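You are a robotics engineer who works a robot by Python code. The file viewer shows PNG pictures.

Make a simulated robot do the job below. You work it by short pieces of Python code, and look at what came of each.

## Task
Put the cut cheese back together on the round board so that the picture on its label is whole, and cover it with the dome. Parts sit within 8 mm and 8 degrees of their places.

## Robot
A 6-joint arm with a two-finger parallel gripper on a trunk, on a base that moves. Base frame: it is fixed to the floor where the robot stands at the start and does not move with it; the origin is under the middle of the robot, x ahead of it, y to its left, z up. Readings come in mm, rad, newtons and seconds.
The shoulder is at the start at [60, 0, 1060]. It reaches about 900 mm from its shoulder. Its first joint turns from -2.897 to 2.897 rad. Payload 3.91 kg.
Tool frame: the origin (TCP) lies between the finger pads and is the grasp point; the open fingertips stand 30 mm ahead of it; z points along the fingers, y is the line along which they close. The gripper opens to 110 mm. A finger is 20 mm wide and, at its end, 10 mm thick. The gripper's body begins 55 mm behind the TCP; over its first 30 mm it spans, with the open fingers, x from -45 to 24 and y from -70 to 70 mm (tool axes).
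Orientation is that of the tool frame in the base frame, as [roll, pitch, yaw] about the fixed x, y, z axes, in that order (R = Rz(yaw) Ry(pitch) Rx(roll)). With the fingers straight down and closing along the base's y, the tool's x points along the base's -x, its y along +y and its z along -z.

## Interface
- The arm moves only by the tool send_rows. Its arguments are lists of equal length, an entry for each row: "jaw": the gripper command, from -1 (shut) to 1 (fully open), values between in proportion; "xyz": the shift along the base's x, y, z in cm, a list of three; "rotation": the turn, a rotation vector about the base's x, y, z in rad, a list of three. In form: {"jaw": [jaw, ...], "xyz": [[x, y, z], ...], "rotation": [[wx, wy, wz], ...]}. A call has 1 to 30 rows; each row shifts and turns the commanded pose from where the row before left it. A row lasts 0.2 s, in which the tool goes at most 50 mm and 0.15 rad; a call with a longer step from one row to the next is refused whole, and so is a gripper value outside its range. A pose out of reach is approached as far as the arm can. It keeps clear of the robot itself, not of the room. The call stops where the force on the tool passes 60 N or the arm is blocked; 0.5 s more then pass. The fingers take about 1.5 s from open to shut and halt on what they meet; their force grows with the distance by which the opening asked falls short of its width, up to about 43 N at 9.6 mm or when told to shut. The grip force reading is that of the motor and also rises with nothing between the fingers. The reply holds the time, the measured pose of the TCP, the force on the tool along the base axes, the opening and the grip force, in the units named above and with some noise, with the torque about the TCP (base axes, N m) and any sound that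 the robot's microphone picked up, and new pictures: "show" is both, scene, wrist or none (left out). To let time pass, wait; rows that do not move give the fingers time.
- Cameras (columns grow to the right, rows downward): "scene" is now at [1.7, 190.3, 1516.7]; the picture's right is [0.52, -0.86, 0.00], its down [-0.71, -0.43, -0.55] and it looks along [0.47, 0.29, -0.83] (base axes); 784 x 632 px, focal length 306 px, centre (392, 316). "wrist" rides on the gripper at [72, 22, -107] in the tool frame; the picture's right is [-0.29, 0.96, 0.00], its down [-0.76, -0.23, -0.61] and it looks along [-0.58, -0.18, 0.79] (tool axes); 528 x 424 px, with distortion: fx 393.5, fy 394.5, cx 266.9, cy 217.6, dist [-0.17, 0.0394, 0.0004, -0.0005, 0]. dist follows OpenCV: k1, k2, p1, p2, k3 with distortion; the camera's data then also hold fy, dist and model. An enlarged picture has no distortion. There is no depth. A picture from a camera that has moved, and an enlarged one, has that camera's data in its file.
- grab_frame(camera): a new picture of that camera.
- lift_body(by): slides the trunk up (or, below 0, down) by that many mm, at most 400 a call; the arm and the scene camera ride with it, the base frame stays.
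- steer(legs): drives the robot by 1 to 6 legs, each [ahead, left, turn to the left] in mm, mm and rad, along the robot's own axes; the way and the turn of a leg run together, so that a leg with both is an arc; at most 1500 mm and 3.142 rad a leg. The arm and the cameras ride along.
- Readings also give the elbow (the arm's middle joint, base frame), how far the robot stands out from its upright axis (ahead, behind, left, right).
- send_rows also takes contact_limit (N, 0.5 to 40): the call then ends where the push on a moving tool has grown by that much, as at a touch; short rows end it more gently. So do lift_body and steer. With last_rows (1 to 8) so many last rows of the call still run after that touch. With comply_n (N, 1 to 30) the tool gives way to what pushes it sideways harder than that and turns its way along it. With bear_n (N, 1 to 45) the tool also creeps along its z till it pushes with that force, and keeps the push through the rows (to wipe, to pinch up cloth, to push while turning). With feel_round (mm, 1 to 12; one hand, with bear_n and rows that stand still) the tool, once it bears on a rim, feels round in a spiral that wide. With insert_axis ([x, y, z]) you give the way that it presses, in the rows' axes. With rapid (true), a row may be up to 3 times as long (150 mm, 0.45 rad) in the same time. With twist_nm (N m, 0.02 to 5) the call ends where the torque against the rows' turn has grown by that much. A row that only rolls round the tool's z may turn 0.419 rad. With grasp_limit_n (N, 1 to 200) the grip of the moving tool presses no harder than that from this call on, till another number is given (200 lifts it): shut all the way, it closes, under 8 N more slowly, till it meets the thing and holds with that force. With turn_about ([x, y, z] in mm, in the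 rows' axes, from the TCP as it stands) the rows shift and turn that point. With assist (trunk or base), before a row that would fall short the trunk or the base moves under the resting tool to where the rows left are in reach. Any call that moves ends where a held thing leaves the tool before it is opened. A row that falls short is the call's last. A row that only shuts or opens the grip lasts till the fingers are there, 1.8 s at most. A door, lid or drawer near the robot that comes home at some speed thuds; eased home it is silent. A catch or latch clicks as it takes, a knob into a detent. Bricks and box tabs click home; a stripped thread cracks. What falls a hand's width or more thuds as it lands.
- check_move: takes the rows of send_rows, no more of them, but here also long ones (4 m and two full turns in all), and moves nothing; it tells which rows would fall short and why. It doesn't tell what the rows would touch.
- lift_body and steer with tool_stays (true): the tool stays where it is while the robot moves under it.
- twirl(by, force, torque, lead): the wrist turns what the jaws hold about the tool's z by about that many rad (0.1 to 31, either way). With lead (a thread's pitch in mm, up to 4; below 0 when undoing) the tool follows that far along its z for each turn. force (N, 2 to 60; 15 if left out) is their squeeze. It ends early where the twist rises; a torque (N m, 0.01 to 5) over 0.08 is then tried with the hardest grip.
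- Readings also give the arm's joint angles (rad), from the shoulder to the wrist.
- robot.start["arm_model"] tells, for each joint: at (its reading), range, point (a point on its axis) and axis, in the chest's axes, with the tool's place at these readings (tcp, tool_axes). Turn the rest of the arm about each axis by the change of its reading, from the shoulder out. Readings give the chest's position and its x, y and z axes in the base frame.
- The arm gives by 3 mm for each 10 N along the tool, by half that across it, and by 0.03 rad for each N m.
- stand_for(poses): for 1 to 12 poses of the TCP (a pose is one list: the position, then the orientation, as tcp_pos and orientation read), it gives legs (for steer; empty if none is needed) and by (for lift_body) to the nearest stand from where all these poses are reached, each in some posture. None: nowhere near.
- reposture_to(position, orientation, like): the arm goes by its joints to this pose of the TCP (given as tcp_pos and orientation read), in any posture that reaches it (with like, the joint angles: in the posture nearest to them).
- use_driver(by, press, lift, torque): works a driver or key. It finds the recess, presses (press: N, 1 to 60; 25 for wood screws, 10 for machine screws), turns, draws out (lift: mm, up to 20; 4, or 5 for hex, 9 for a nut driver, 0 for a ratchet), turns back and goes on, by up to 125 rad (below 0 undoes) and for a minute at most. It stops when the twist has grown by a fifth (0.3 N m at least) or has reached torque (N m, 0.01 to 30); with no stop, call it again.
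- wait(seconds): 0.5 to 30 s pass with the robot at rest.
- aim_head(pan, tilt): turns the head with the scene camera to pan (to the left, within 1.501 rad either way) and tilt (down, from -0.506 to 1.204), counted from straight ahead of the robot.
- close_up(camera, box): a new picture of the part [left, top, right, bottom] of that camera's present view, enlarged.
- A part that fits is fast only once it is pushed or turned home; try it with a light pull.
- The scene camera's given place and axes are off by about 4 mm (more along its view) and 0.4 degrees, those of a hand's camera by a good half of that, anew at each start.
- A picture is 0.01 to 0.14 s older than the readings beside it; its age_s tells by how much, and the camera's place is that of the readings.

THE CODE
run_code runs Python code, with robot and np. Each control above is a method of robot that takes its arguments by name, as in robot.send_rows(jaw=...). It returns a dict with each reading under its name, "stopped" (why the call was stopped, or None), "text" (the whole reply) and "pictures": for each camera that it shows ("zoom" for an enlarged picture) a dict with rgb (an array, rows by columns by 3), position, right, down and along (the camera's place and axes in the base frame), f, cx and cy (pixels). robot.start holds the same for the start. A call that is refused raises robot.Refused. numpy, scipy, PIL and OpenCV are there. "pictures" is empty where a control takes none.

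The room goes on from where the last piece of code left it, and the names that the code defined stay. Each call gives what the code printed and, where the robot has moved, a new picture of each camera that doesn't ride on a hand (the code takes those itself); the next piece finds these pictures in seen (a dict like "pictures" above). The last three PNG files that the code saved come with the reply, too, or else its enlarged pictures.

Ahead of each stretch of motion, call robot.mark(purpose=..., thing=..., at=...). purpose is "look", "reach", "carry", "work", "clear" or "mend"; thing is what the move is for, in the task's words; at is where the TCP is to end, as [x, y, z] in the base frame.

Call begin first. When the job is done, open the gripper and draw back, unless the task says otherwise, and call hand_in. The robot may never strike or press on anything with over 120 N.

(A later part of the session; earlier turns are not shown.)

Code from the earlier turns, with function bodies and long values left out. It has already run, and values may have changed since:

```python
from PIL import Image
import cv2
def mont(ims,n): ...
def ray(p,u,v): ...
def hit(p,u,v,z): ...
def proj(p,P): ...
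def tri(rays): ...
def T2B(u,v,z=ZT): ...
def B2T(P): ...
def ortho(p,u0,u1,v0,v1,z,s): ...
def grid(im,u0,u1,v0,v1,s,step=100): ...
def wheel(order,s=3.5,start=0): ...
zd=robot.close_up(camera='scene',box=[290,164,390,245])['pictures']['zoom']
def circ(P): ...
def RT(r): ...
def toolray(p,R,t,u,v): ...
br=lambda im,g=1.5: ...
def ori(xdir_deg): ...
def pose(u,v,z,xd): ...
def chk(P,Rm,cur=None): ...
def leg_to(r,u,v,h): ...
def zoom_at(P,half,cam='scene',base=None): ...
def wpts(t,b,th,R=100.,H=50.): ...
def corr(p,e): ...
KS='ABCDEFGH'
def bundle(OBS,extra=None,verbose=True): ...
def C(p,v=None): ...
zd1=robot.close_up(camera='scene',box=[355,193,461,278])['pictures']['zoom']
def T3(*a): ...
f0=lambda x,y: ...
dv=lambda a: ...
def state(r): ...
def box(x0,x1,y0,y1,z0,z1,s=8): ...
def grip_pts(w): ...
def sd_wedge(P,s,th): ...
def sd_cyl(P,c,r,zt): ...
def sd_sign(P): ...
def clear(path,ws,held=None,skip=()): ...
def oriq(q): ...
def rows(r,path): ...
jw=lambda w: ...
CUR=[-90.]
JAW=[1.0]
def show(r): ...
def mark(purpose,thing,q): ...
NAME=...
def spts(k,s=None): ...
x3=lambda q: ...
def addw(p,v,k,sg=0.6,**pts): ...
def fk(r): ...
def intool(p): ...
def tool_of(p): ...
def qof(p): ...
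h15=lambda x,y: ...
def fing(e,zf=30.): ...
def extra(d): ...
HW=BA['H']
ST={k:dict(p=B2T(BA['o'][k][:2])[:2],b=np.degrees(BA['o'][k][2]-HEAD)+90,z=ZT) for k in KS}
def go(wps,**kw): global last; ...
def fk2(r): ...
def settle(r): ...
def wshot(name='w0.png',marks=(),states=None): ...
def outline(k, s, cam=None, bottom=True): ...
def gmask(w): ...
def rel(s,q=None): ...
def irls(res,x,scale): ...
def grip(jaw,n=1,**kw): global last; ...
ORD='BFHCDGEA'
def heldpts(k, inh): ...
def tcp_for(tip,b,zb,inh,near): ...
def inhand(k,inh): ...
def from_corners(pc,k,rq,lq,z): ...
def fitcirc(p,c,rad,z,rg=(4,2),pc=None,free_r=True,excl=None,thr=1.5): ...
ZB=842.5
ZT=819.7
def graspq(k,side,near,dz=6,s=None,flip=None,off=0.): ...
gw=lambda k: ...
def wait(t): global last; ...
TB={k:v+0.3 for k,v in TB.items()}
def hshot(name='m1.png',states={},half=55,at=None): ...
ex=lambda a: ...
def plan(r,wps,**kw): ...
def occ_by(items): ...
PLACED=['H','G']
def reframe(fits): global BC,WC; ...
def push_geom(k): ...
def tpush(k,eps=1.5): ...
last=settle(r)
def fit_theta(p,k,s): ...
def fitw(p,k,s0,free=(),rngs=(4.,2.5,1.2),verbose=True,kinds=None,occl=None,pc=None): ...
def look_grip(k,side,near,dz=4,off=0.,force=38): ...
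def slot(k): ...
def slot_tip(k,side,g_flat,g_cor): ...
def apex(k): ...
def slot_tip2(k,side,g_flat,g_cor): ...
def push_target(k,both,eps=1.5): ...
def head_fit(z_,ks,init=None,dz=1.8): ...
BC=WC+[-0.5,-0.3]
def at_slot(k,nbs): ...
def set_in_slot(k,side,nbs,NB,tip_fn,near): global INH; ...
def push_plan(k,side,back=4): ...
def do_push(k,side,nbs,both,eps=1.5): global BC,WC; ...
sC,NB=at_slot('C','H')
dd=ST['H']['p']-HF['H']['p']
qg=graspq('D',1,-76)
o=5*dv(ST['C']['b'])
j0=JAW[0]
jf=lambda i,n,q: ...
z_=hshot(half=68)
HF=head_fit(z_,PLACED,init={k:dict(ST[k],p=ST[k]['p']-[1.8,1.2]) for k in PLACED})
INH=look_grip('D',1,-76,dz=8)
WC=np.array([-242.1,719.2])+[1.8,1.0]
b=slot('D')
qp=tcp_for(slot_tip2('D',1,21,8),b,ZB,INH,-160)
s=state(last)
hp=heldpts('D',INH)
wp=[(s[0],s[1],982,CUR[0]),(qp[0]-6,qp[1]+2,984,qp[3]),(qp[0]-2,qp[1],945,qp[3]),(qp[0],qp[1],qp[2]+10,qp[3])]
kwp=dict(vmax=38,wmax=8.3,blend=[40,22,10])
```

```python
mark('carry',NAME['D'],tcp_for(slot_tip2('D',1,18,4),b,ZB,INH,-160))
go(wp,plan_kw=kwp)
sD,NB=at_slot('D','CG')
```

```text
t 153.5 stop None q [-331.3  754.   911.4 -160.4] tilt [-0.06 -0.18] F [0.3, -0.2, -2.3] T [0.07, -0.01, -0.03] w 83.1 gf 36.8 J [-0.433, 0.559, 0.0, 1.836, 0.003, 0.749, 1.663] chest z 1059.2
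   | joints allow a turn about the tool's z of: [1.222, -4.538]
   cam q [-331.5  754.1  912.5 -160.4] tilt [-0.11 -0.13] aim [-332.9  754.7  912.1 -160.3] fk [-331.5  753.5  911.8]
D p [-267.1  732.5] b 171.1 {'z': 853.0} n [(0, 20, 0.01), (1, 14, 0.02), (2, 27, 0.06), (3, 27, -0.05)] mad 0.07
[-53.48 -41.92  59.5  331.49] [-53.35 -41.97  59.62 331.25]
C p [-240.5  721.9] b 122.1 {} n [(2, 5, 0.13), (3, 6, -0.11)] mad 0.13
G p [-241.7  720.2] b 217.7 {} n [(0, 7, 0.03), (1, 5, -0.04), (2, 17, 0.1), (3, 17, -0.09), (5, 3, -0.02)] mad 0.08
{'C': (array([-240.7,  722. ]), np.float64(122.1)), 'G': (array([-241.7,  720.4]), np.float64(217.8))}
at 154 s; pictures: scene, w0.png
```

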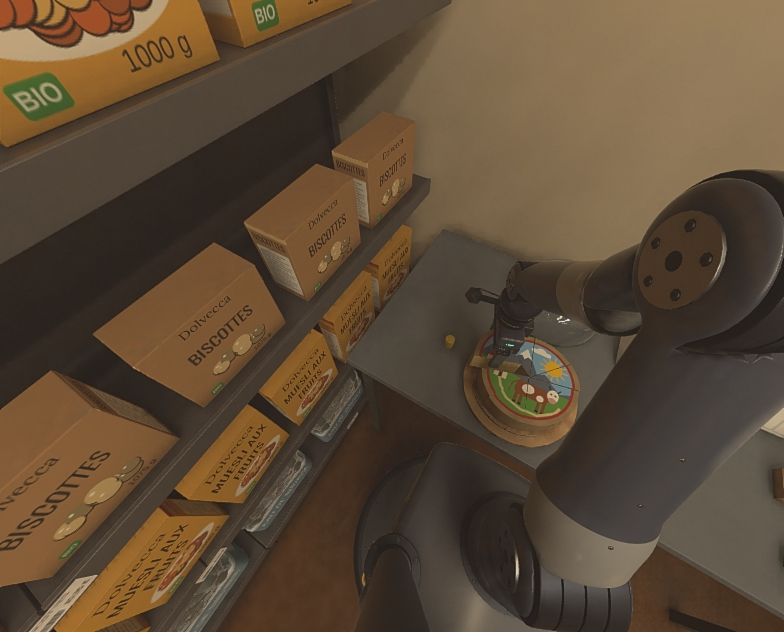

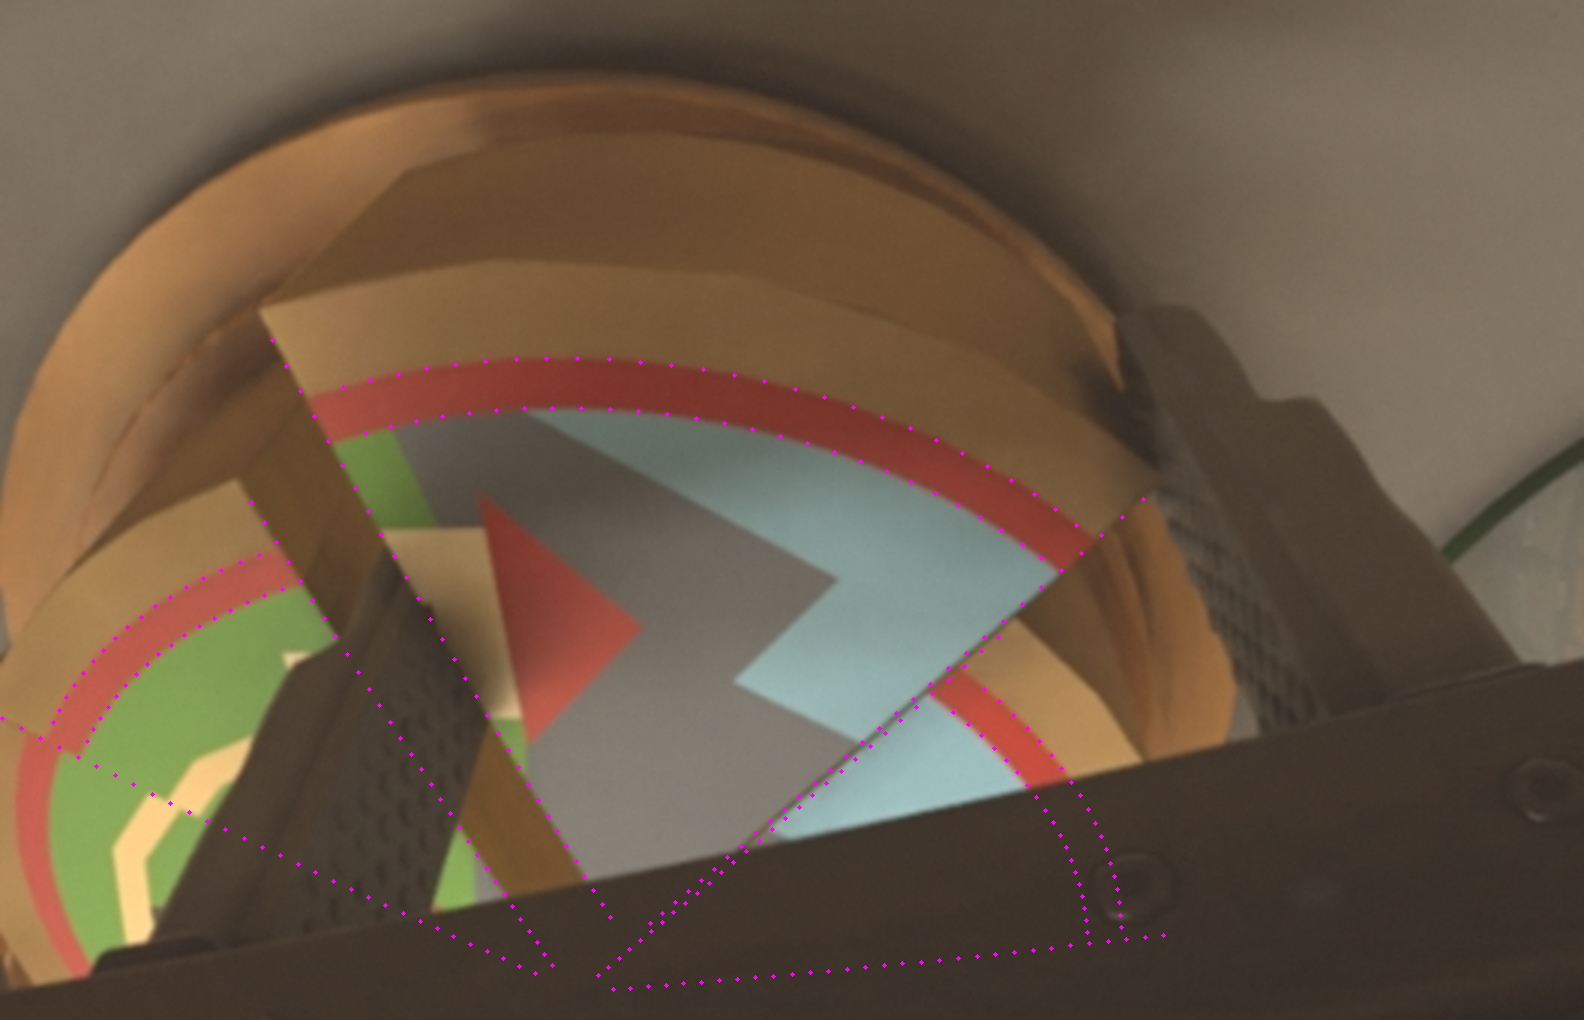

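```python
set_in_slot('D',1,'G',{'G':NB['G']},lambda:slot_tip2('D',1,18.5,5),-160)
wp,jf=push_plan('D',1);print(np.round(wp,1))
kwp=dict(vmax=12,wmax=4,blend=2)
go(wp,dry=True,jaw=jf,plan_kw=kwp)
path,qs=plan(last,wp,**kwp)
for i,(pp,qq) in enumerate(zip(path,qs)):
    w_=(jf(i,0,qq)+1)*55;print(qq.round(1),round(w_,1),clear([pp],[w_],skip=('board','B','F','H','A','E')))
```

```text
frame shift [-0.1 -0.2] WC [-240.4  720. ]
4 rows; clear {'board': -0.5, 'A': 25.6, 'B': 26.3, 'C': 4.8, 'E': 24.7, 'F': 27.2, 'G': 2.0, 'H': 20.6}
every row is in reach
t 154.5 stop None q [-328.5  754.7  902.3 -160.4] tilt [-0.07  0.01] F [-1.1, 1.2, 1.3] T [0.2, -0.05, 0.04] w 83.1 gf 37.3 J [-0.424, 0.581, 0.0, 1.847, 0.003, 0.712, 1.655] chest z 1059.3
   | joints allow a turn about the tool's z of: [1.222, -4.538]
   cam q [-328.1  754.6  902.1 -160.4] tilt [-0.14 -0.09] aim [-327.2  754.1  901.5 -160.6] fk [-328.1  753.9  901.5]
t 155.6 stop None q [-328.5  755.1  902.1 -160.4] tilt [0.   0.16] F [-0.1, -0.3, 0.0] T [0.01, 0.02, 0.02] w 90.1 gf 0.1 J [-0.426, 0.581, 0.0, 1.847, 0.0, 0.712, 1.658] chest z 1059.2
   | mean force: [0.05, 0.21, -0.29]
   | joints allow a turn about the tool's z of: [1.222, -4.538]
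D p [-264.  732.] b 170.8 {'z': 842.6} n [(0, 21, -0.02), (1, 15, 0.01), (2, 27, 0.07), (3, 27, -0.06)] mad 0.06
G p [-241.8  719.6] b 217.6 {} n [(0, 6, -0.06), (1, 2, 0.13), (2, 17, 0.09), (3, 15, -0.11), (5, 1, -0.28)] mad 0.11
frame shift [-0.1 -0.6] WC [-240.4  719.4]
[-53.3 -42.6  59.4 331.4]
[[-366.7  741.   902.  -160.4]
 [-371.7  740.1  902.  -179.8]
 [-369.9  749.1  902.  -189.2]]
13 rows; clear {'yellow': 37.9, 'board': 29.5, 'C': 26.0, 'D': 3.1, 'E': 36.9, 'G': 3.0}
every row is in reach
[-332.5  753.   902.  -160.5    0. ] 90.3 {'C': 26.0, 'D': 3.6, 'G': 3.0}
[-340.8  750.1  902.  -160.5    0. ] 90.3 {'C': 31.1, 'D': 3.6, 'G': 3.0}
[-351.1  746.5  902.  -160.5    0. ] 90.3 {'C': 39.2, 'D': 3.6, 'G': 3.0}
[-361.5  742.8  902.  -160.5    0. ] 90.3 {'D': 3.6, 'G': 3.1}
[-367.   741.   902.  -162.9    0. ] 90.3 {'yellow': 44.8, 'D': 3.5, 'G': 4.8}
[-368.3  740.7  902.  -166.5    0. ] 90.3 {'D': 3.3, 'G': 9.3}
[-369.2  740.5  902.  -170.2    0. ] 90.3 {'D': 3.5, 'G': 13.9}
[-370.1  740.4  902.  -173.8    0. ] 90.3 {'D': 4.2, 'G': 18.6}
[-370.9  740.5  902.  -177.5    0. ] 90.3 {'C': 43.5, 'D': 4.4, 'G': 23.0}
[-371.4  741.5  902.  -181.1    0. ] 90.3 {'C': 41.1, 'D': 6.0, 'G': 26.8}
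[-370.8  744.9  902.  -184.8    0. ] 76.3 {'yellow': 44.7, 'C': 37.8, 'D': 4.3, 'G': 30.0}
[-370.2  747.7  902.  -187.7    0. ] 64.2 {'yellow': 39.1, 'C': 35.4, 'D': 3.1, 'G': 33.6}
[-369.9  749.1  902.  -189.2    0. ] 64.2 {'yellow': 37.9, 'C': 34.3, 'D': 3.4, 'G': 34.9}
at 156 s; pictures: scene
```

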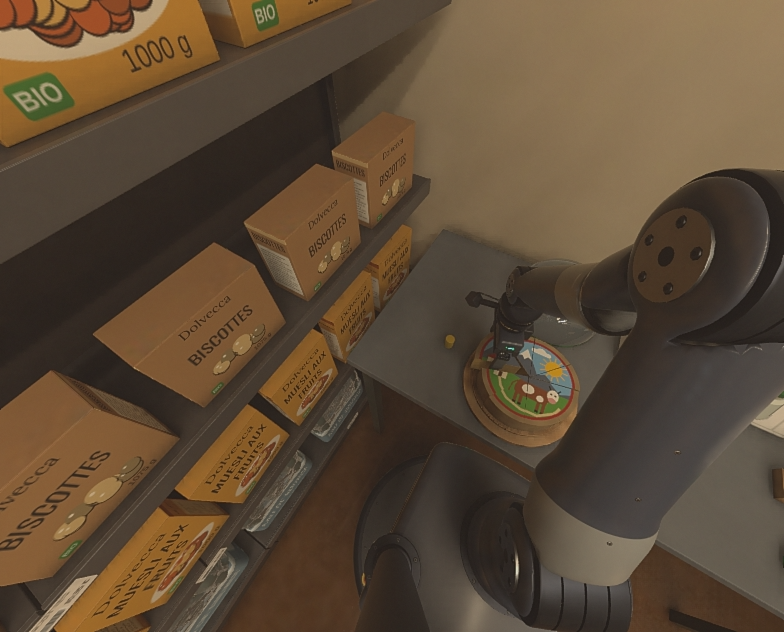

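```python
do_push('D',1,'',True,eps=1.5)
PLACED.append('D')
z_=hshot(half=68)
HF=head_fit(z_,PLACED,init={k:dict(ST[k],p=ST[k]['p']-[1.8,0.6]) for k in PLACED})
```

```text
t 158.4 stop None q [-370.3  748.6  900.6  170.6] tilt [ 0.04 -0.1 ] F [0.2, -0.2, 0.4] T [0.03, -0.01, 0.0] w 64.7 gf 0.1 J [-0.529, 0.609, 0.0, 1.796, 0.0, 0.738, 2.269] chest z 1059.2
   | joints allow a turn about the tool's z of: [0.698, -5.236]
   cam q [-369.7  749.2  901.6  170.5] tilt [ 0.07 -0.07] aim [-369.9  749.1  902.  -189.2] fk [-369.8  748.6  900.9]
D p [-264.5  732.1] b 170.9 {} n [(1, 2, -0.0), (2, 25, 0.04), (3, 24, -0.03)] mad 0.04
[-106.6    0.6   59.1    0.4]
push [ 22.2 -11.3]
t 160.2 stop None q [-344.6  737.5  900.1  170.6] tilt [ 0.1  -0.11] F [0.4, 1.5, 1.0] T [0.02, 0.04, 0.05] w 64.7 gf 0.0 J [-0.483, 0.567, 0.0, 1.874, 0.0, 0.7, 2.22] chest z 1059.2
   | joints allow a turn about the tool's z of: [0.698, -5.236]
   cam q [-343.5  737.7  901.9  170.7] tilt [ 0.03 -0.09] aim [-344.3  737.3  901.6 -189.4] fk [-343.5  737.1  901.3]
D p [-241.   720.9] b 169.9 {} n [(1, 3, -0.0), (2, 24, 0.06), (3, 23, -0.05)] mad 0.05
[-1.039e+02 -1.000e-01  5.940e+01 -9.000e-01] target [-242.3  720.8]
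H p [-241.5  720.1] b 74.8 {} n [(0, 31, -0.16), (1, 31, 0.12), (2, 24, -0.07), (3, 24, -0.16)] mad 0.14
G p [-243.4  719.3] b 217.7 {} n [(0, 31, -0.05), (1, 11, 0.06), (2, 17, 0.06), (3, 17, -0.13)] mad 0.13
F p [-239.8  720.3] b 31.5 {} n [(0, 31, -0.23), (1, 31, 0.2), (2, 15, 0.04), (3, 15, -0.23)] mad 0.20
A p [-242.9  718. ] b 303.3 {} n [(0, 31, -0.03), (1, 27, 0.05), (2, 20, 0.01), (3, 20, -0.07)] mad 0.07
B p [-241.8  718.5] b -10.9 {} n [(0, 27, -0.21), (1, 31, 0.08), (2, 23, -0.01), (3, 23, -0.02)] mad 0.08
E p [-244.7  716.8] b -100.4 {} n [(0, 13, -0.1), (1, 31, -0.0), (2, 22, -0.02), (3, 22, -0.02)] mad 0.06
C p [-242.5  720.8] b 121.2 {} n [(0, 31, 0.03), (1, 22, 0.03), (2, 12, 0.1), (3, 10, -0.2)] mad 0.12
D p [-242.8  719.7] b 169.8 {} n [(0, 22, -0.0), (1, 31, -0.03), (2, 23, 0.11), (3, 9, -0.17)] mad 0.05
at 160 s; pictures: scene, w0.png, m1.png
```

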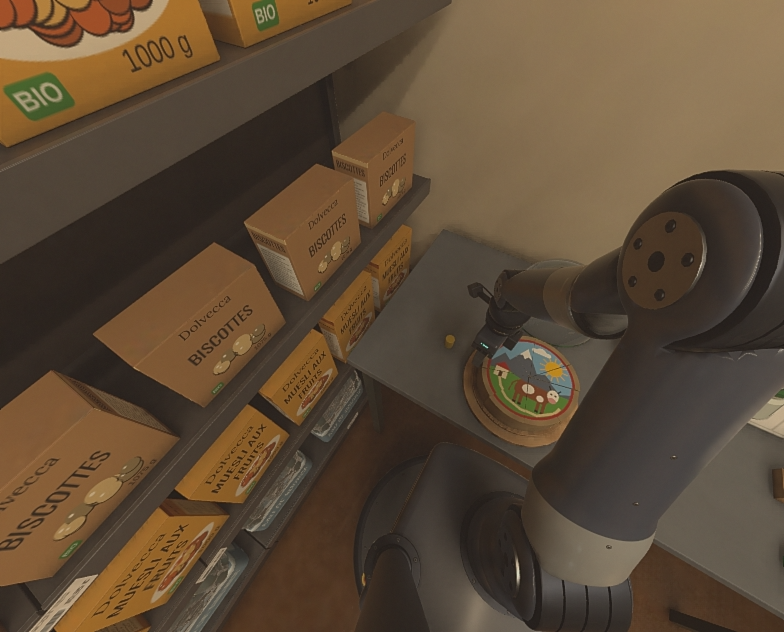

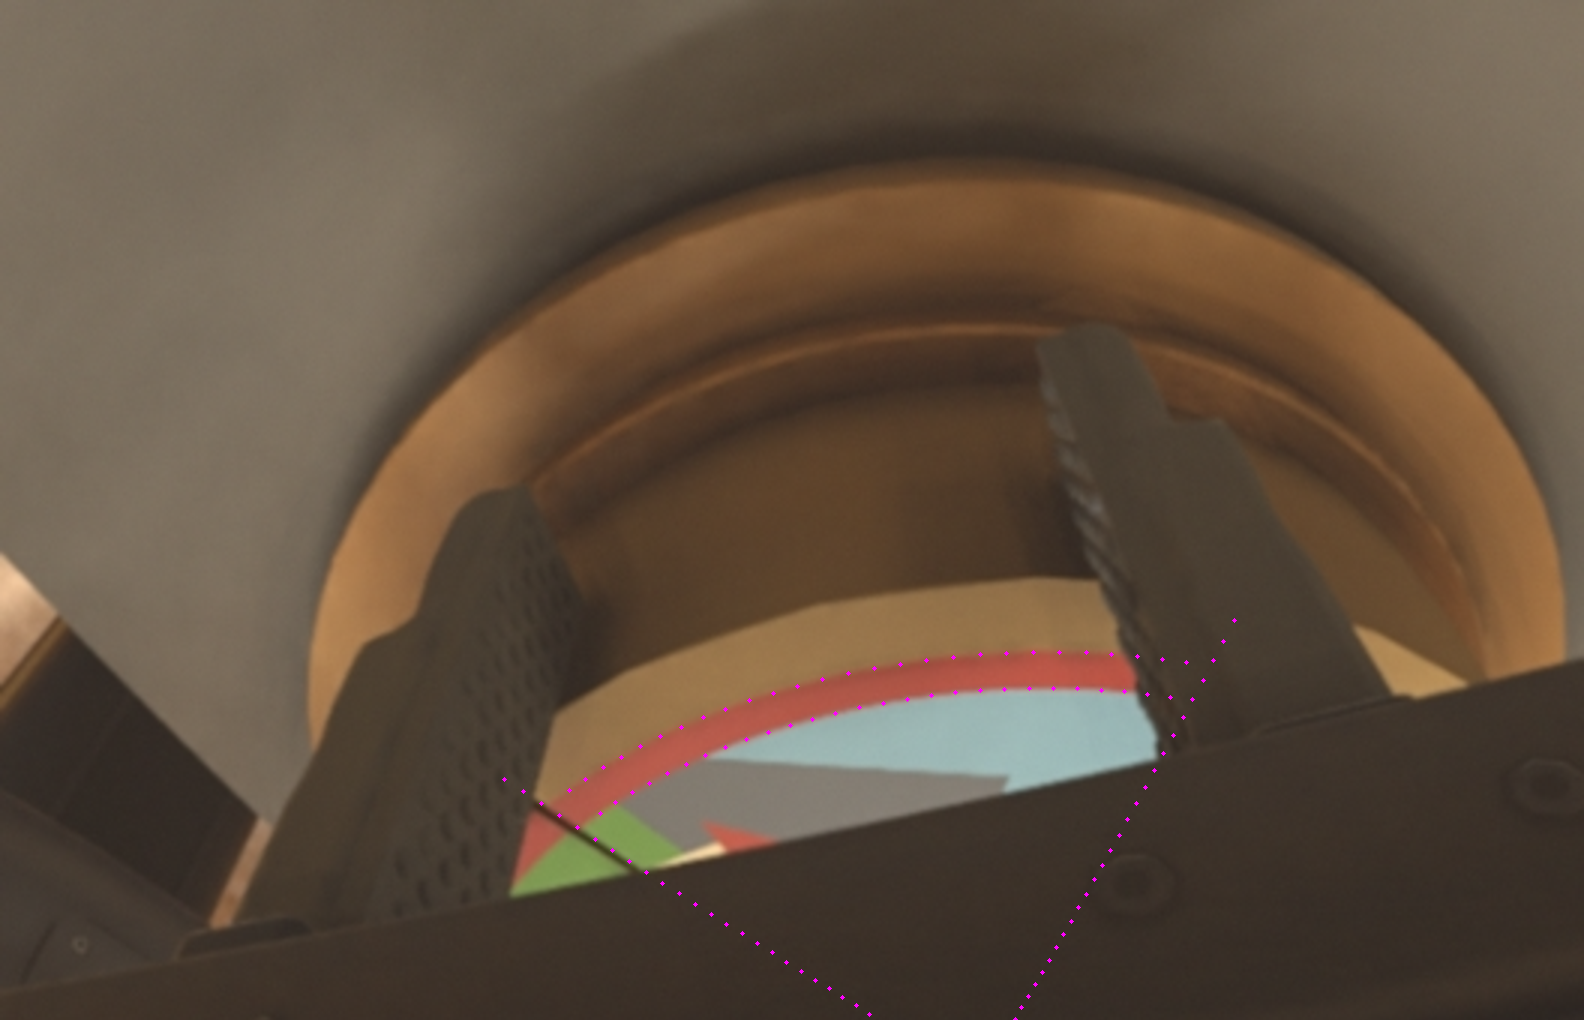

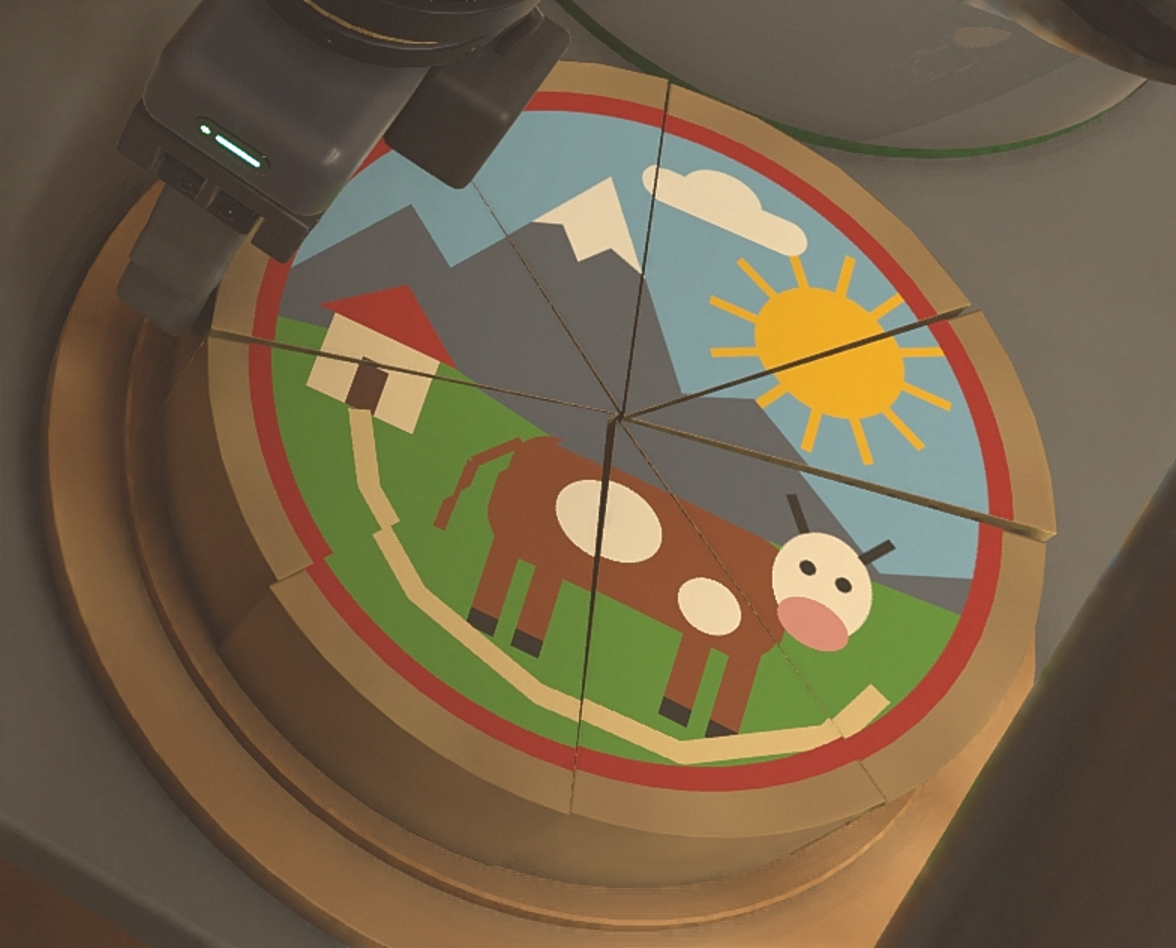

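```python
cen=np.mean([HF[k]['p'] for k in KS],0);dang={k:(HF[k]['b']-TB[k]+180)%360-180 for k in KS};m_=np.mean(list(dang.values()))
for k in ORD: print(k,np.linalg.norm(HF[k]['p']-cen).round(1),round(dang[k]-m_,1))
for k in KS: ST[k]=dict(HF[k],p=HF[k]['p']+[1.8,0.9])
x=fitcirc(last['wp'],BC,125.4,835,rg=(3,1.2),excl=lambda a:not 110<a<240,free_r=False);print(cen+[1.8,.9],BC)
print('knob',T3((zd,'s0',(350,109)),(zd1,'s1',(1171-784,745-630))),'stem base',T3((zd,'s0',(359,171)),(zd1,'s1',(1168-784,806-630))),'knob low',T3((zd,'s0',(353,143)),(zd1,'s1',(1170-784,779-630))))
c,r_,e=circ([hit(C(zd1,'s1'),q[0]-784,q[1]-630,ZT+0.5) for q in [(895,1070),(930,1130),(1020,1195),(1160,1227),(1300,1202),(1390,1135),(1425,1070),(1170,838)]]);print('dome',B2T(c),r_,e)
print('knob dia',np.linalg.norm(hit(C(zd1,'s1'),1129-784,760-630,955)-hit(C(zd1,'s1'),1213-784,760-630,955)))
```

```text
B 1.0 -1.0
F 2.8 0.0
H 1.3 0.4
C 1.6 0.3
D 0.6 -0.2
G 1.0 0.7
E 3.3 0.5
A 1.3 -0.8
circle [-243.2  720.4  125.4] 54 mad 0.11
[-240.63053061  720.06793629] [-241.02509292  719.78248361]
knob (array([-233.8,  985.9,  960.3]), array([0.4, 0.4])) stem base (array([-234.2,  986.5,  932.4]), array([0.3, 0.3])) knob low (array([-234.9,  988.2,  943.6]), array([0.3, 0.3]))
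dome [-233.61592351  986.65332087    0.        ] 115.3764271783986 0.49465661248764853
knob dia 31.66663134348645
at 160 s; pictures: none, as the robot has not moved
```

```python
DOME=np.array([-233.2,986.6]);DOMEZ=ZT+0.5
s=state(last);o=6*dv(ST['D']['b']);j0=JAW[0]
wp=[(s[0]+o[0],s[1]+o[1],s[2]+8,CUR[0]),(s[0]+o[0],s[1]+o[1]+10,985,CUR[0]),(DOME[0]-8,DOME[1]-15,1030,-180),(DOME[0],DOME[1],1003,-180)]
kwp=dict(vmax=40,blend=[5,35,25]);jf=lambda i,n,q:j0 if i<4 else jw(56)
go(wp,dry=True,jaw=jf,plan_kw=kwp)
mark('reach','dome',(DOME[0],DOME[1],969))
go(wp,jaw=jf,plan_kw=kwp)
def draw_circles(p,circs,name,scale=3):
    im=np.array(Image.fromarray(p['rgb'] if scale==3 else br(p['rgb'],1.4)).resize((int(p['rgb'].shape[1]*scale),int(p['rgb'].shape[0]*scale)),Image.BICUBIC))[:1020].copy();pc=C(p)
    for c,r_,z,st in circs:
        P=np.array([T2B(*(c+r_*dv(a)),z) for a in np.arange(0,360,st)]);P=P[(P-pc['position'])@pc['along']>20]
        for q in (proj(pc,P)+.5)*scale-.5:
            if abs(q).max()<5000: cv2.circle(im,(int(round(q[0])),int(round(q[1]))),2 if scale==3 else 1,(255,0,255),-1)
    Image.fromarray(im).save(name)
draw_circles(last['wp'],[(DOME,15.8,957,15),(DOME,115.4,DOMEZ+1,4)],'w0.png')
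```

```text
11 rows; clear {'board': 42.7, 'dome': 16.1, 'C': 13.4, 'D': 5.7, 'G': 12.9}
every row is in reach
t 162.9 stop None q [-232.   986.4 1001.1 -179.8] tilt [ 0.12 -0.26] F [0.3, 0.7, -0.3] T [-0.02, 0.01, 0.0] w 56.6 gf 0.0 J [-0.099, 0.859, 0.0, 0.967, -0.002, 1.321, 1.672] chest z 1059.2
   | joints allow a turn about the tool's z of: [1.222, -4.538]
   cam q [-231.7  985.5 1001.6 -179.7] tilt [ 0.13 -0.21] aim [-233.2  986.6 1003.  -180. ] fk [-231.5  985.5 1000.7]
at 163 s; pictures: scene, w0.png
```

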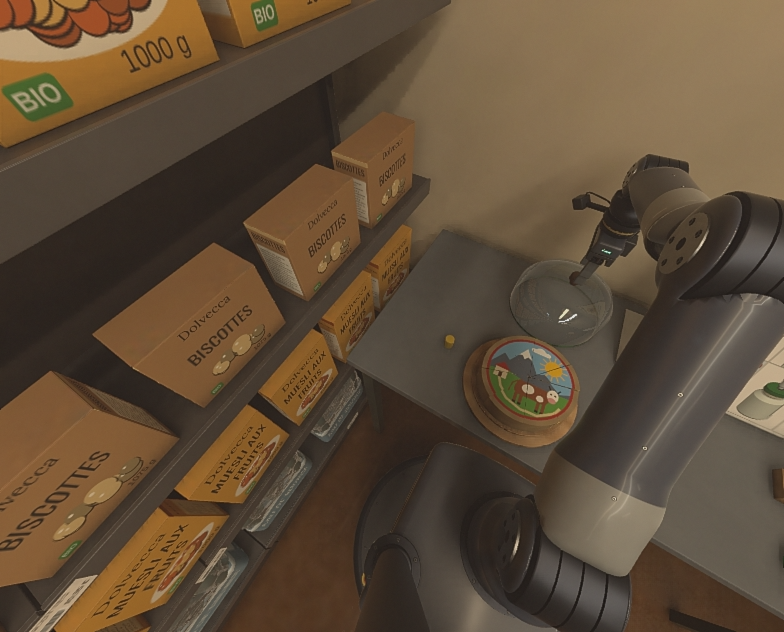

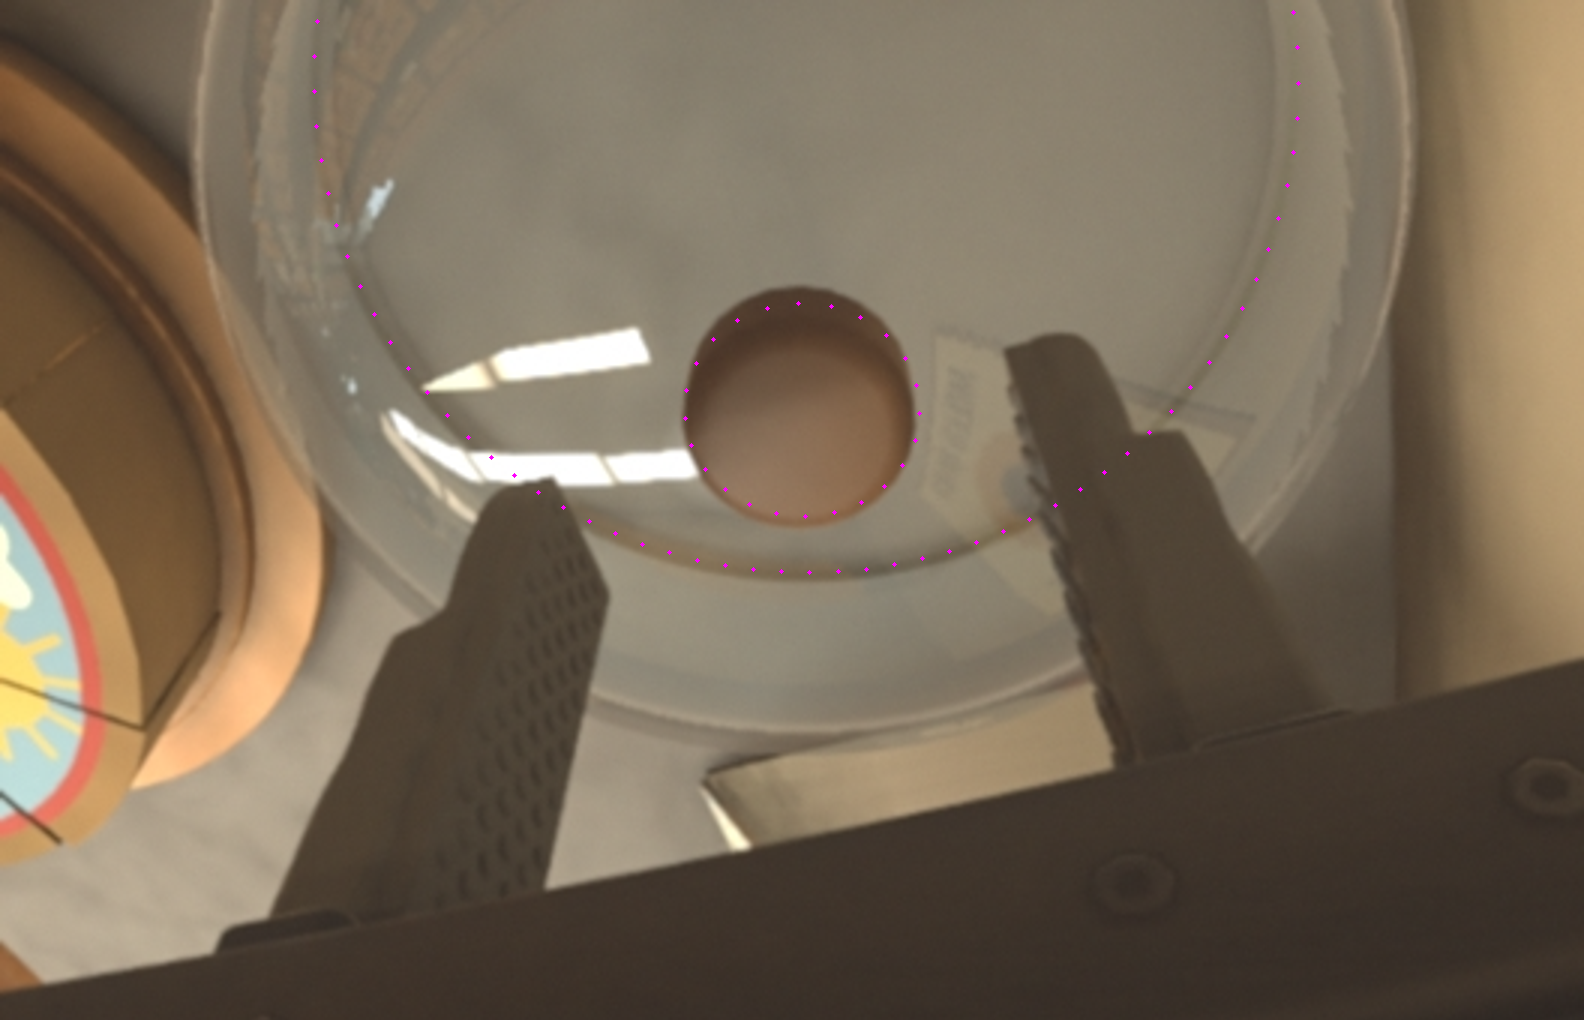

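```python
z_=hshot(half=68)
xr=fitcirc(z_,cen+[-0.5,-0.5],125.4,835+1.8,rg=(3,1.2),excl=lambda a:20<a<100,free_r=True)
zdm=zoom_at(T2B(*DOME,860),68)
xd_=fitcirc(zdm,DOME-[1.5,0.8],115.4,DOMEZ+1.8,rg=(2.5,1.2),excl=lambda a:not 190<a<300,free_r=False)
DOME=DOME+[0.3,-0.3]
go([(DOME[0],DOME[1],968.5,-180)],plan_kw=dict(vmax=12))
grip(-1,grasp_limit_n=200)
pg=last['wp'];qgd=state(last)
mark('carry','dome',(BC[0],BC[1],qgd[2]+835-DOMEZ))
go([(qgd[0],qgd[1]-1.5,qgd[2]+12,CUR[0])],plan_kw=dict(vmax=6),post=3)
s=state(last)
draw_circles(last['wp'],[(DOME+s[:2]-qgd[:2],15.8,957+s[2]-qgd[2],15),(DOME+s[:2]-qgd[:2],115.4,DOMEZ+1+s[2]-qgd[2],4)],'w0.png')
Image.fromarray(np.hstack([pg['rgb'],last['wp']['rgb']])[:340]).resize((1584,510),Image.BICUBIC).save('m2.png')
```

```text
circle [-243.4  717.9  126.7] 97 mad 0.09
circle [-235.3  985.3  115.4] 39 mad 0.10
t 164.3 stop None q [-235.   988.3  969.2  179.8] tilt [0.   0.09] F [-0.1, 0.5, -0.2] T [-0.01, 0.01, 0.0] w 56.6 gf 0.0 J [-0.103, 0.894, 0.0, 1.007, 0.002, 1.237, 1.682] chest z 1059.2
   | joints allow a turn about the tool's z of: [1.222, -4.538]
   cam q [-234.9  986.6  969.   179.8] tilt [-0.02  0.13] aim [-232.9  986.3  968.5 -180. ] fk [-234.7  986.6  968.1]
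t 166.0 stop None q [-234.8  986.9  968.   179.8] tilt [-0.   -0.03] F [-1.2, 0.0, 0.3] T [0.1, -0.22, 0.01] w 31.0 gf 43.3 J [-0.103, 0.892, 0.0, 1.011, 0.0, 1.239, 1.681] chest z 1059.2
   | mean force: [0.06, 0.78, 0.05]
   | joints allow a turn about the tool's z of: [1.222, -4.538]
t 167.5 stop None q [-234.   984.5  981.   179.8] tilt [-0.   -0.03] F [0.4, -0.2, -2.5] T [0.01, -0.02, 0.0] w 31.0 gf 42.5 J [-0.101, 0.874, 0.0, 1.002, 0.0, 1.265, 1.681] chest z 1059.4
   | mean force: [-0.32, 0.22, -3.31]
   | joints allow a turn about the tool's z of: [1.222, -4.538]
   cam q [-233.1  984.4  981.9  179.7] tilt [-0.06 -0.08] aim [-234.4  983.5  980.8 -180.2] fk [-232.5  985.8  981.1]
at 168 s; pictures: scene, m1.png, w0.png, m2.png
```

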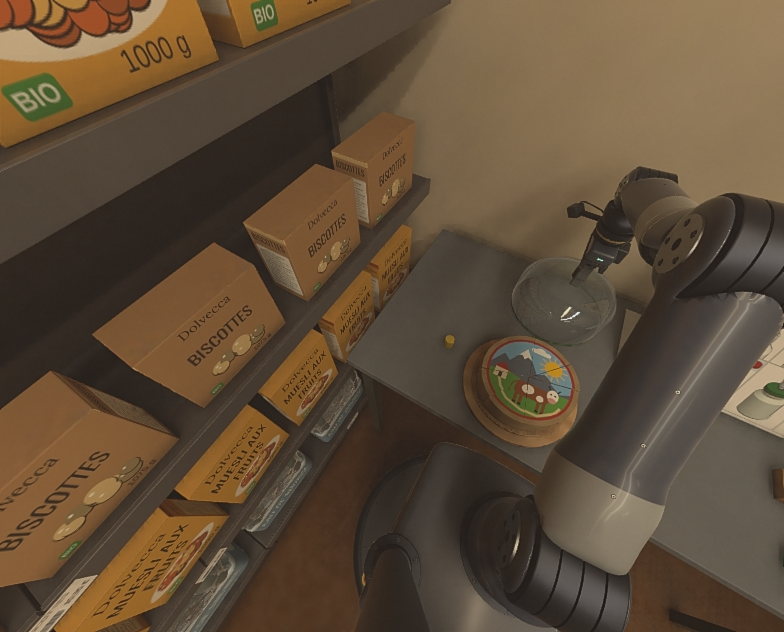

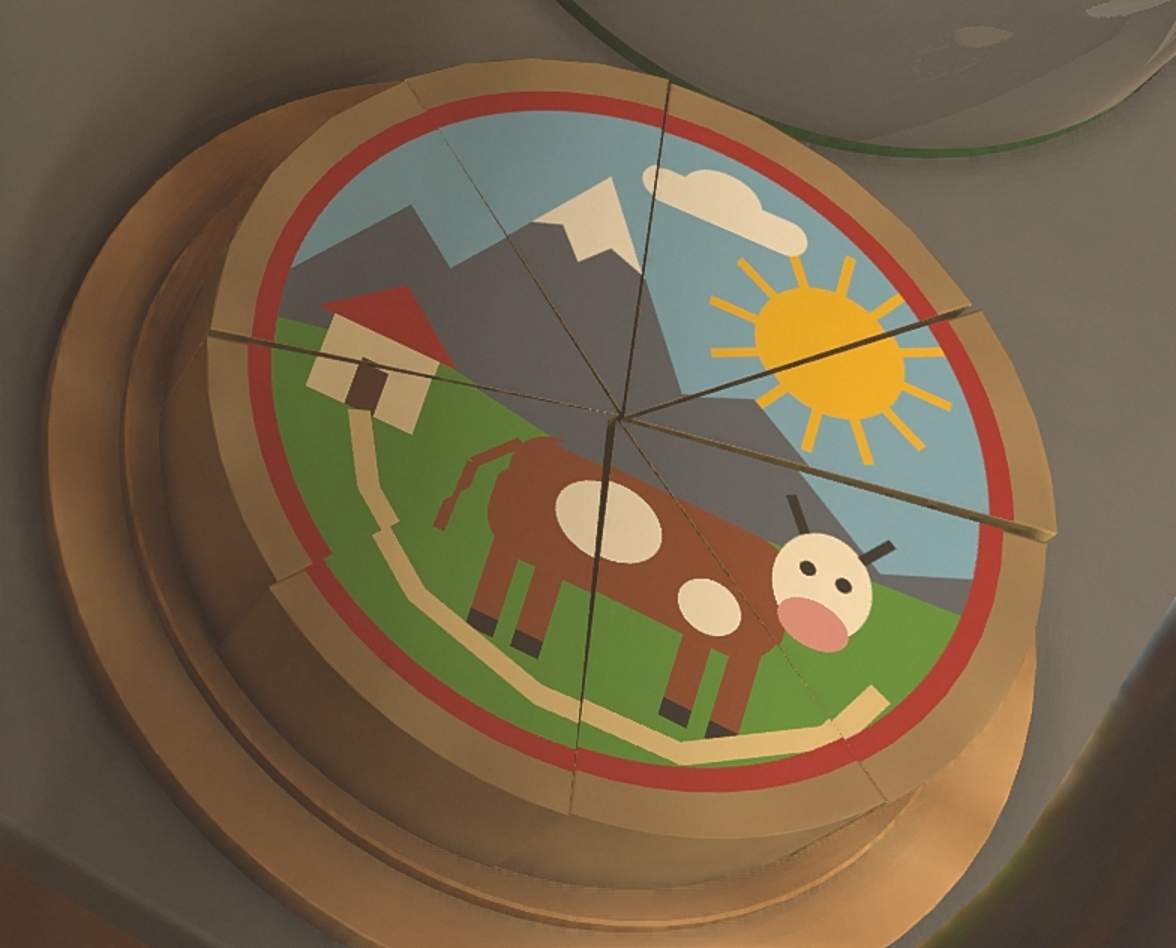

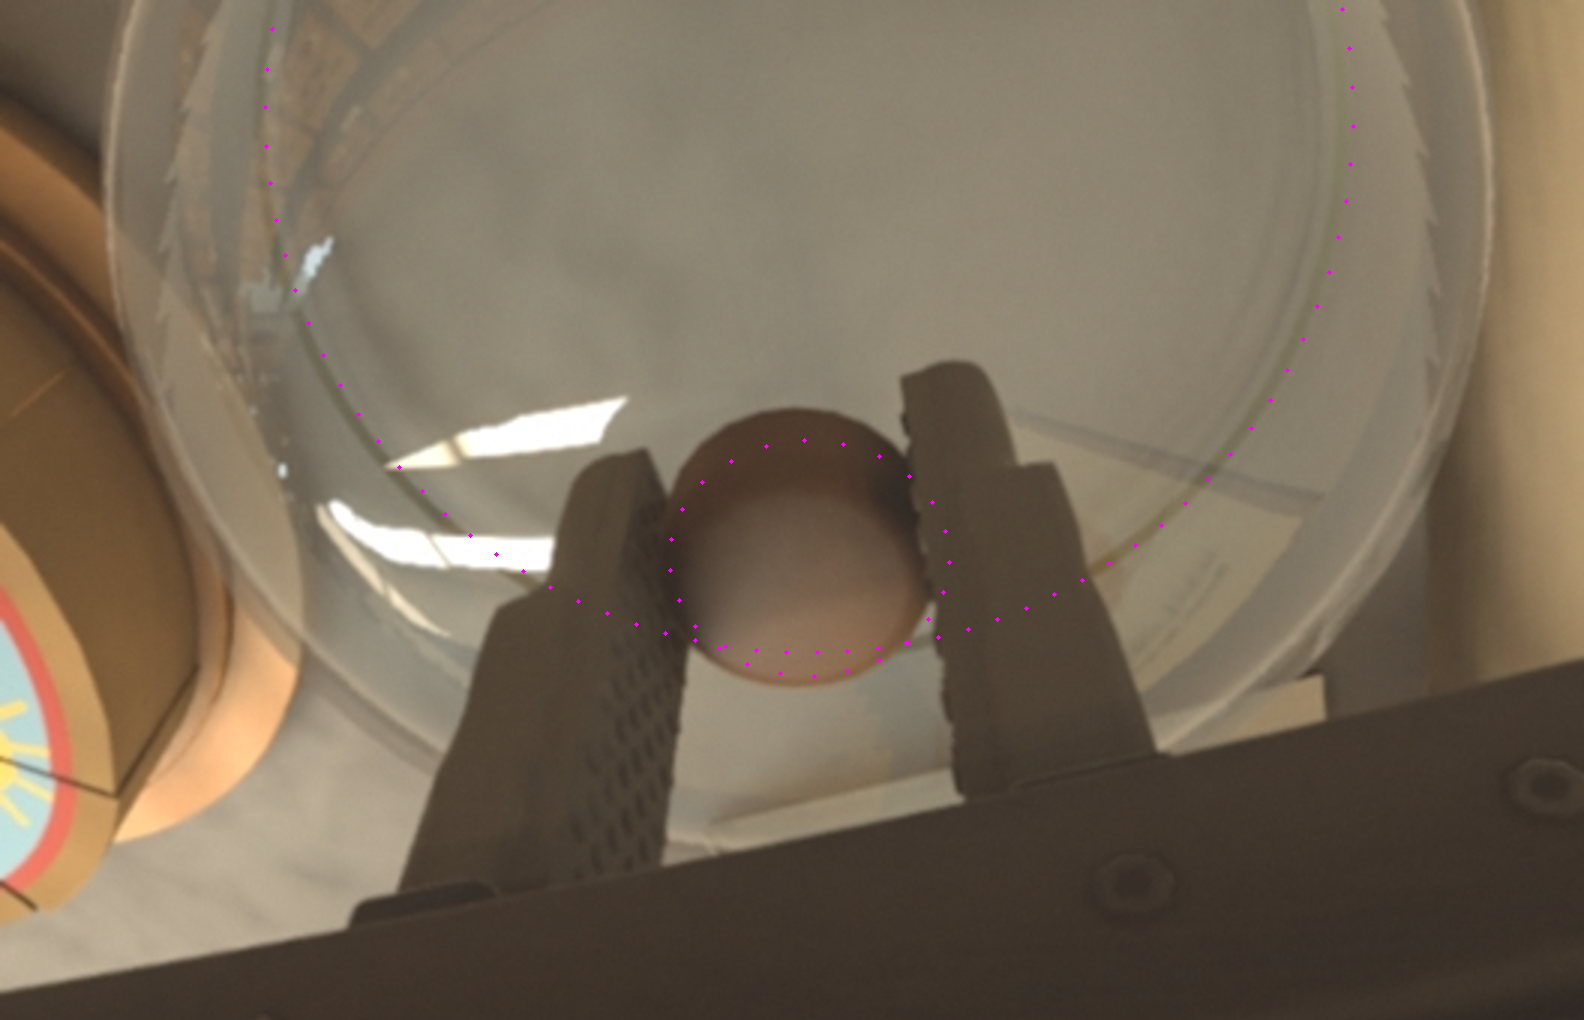

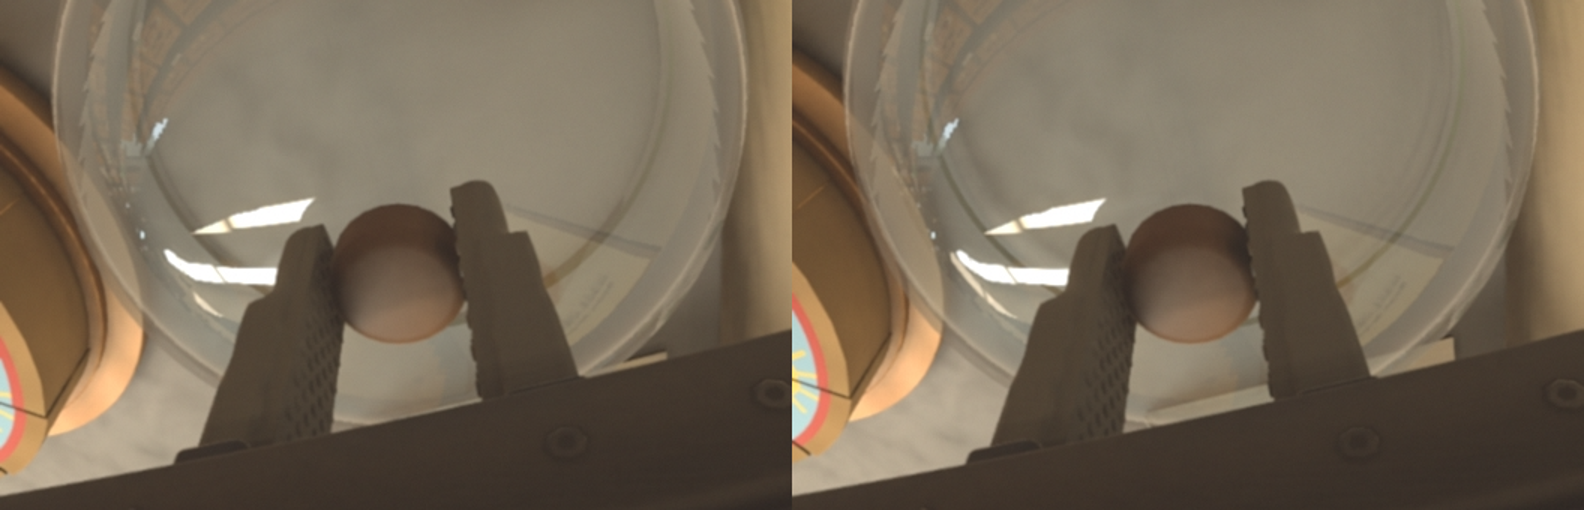

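```python
DOFF=np.array([1.3,0.4]);DH=qgd[2]-DOMEZ;BC=np.array([-241.2,719.3]);tq=BC-DOFF;s=state(last)
wp=[(s[0],s[1]-10,920+DH,CUR[0]),(tq[0],tq[1],920+DH,CUR[0]),(tq[0],tq[1],904+DH,CUR[0])]
kwp=dict(vmax=30,blend=[35,10])
path,qs=plan(last,wp,**kwp)
print([ (round(q[1]+DOFF[1]-116-820),round(q[2]-DH-894)) for q in qs])
go(wp,dry=True,skip=('dome',),plan_kw=kwp)
go(wp,plan_kw=kwp,post=2)
s=state(last);dc=s[:2]+DOFF;rz=s[2]-DH
zh=zoom_at(T2B(*BC,885),80)
draw_circles(zh,[(dc-[2.1,1.0],115.4,rz+1.8,4),(BC-[2.1,1.0],125.4,836.8,4)],'m1.png',scale=1.5)
draw_circles(last['wp'],[(dc,115.4,rz+1,4),(BC+[.6,.8],100.5,893.7,4)],'w0.png')
print(dc,rz)
```

```text
[(48, -50), (45, -28), (41, 0), (25, 21), (-2, 26), (-30, 26), (-57, 26), (-85, 26), (-113, 26), (-141, 26), (-168, 26), (-196, 26), (-216, 21), (-217, 10)]
14 rows; clear {}
every row is in reach
t 171.8 stop None q [-243.6  721.1 1049.9  179.8] tilt [0.   0.03] F [0.3, 0.1, -3.5] T [-0.03, 0.01, 0.01] w 31.0 gf 42.6 J [-0.222, 0.136, 0.0, 1.866, 0.0, 1.138, 1.801] chest z 1059.2
   | mean force: [0.15, -0.04, -3.78]
   | joints allow a turn about the tool's z of: [1.222, -4.712]
   cam q [-243.2  720.8 1051.8  179.7] tilt [-0.   -0.06] aim [-242.5  718.9 1052.6 -180.2] fk [-242.6  720.7 1051.4]
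[-241.86844356  721.21208986] 903.2048030743604
at 172 s; pictures: scene, m1.png, w0.png
```

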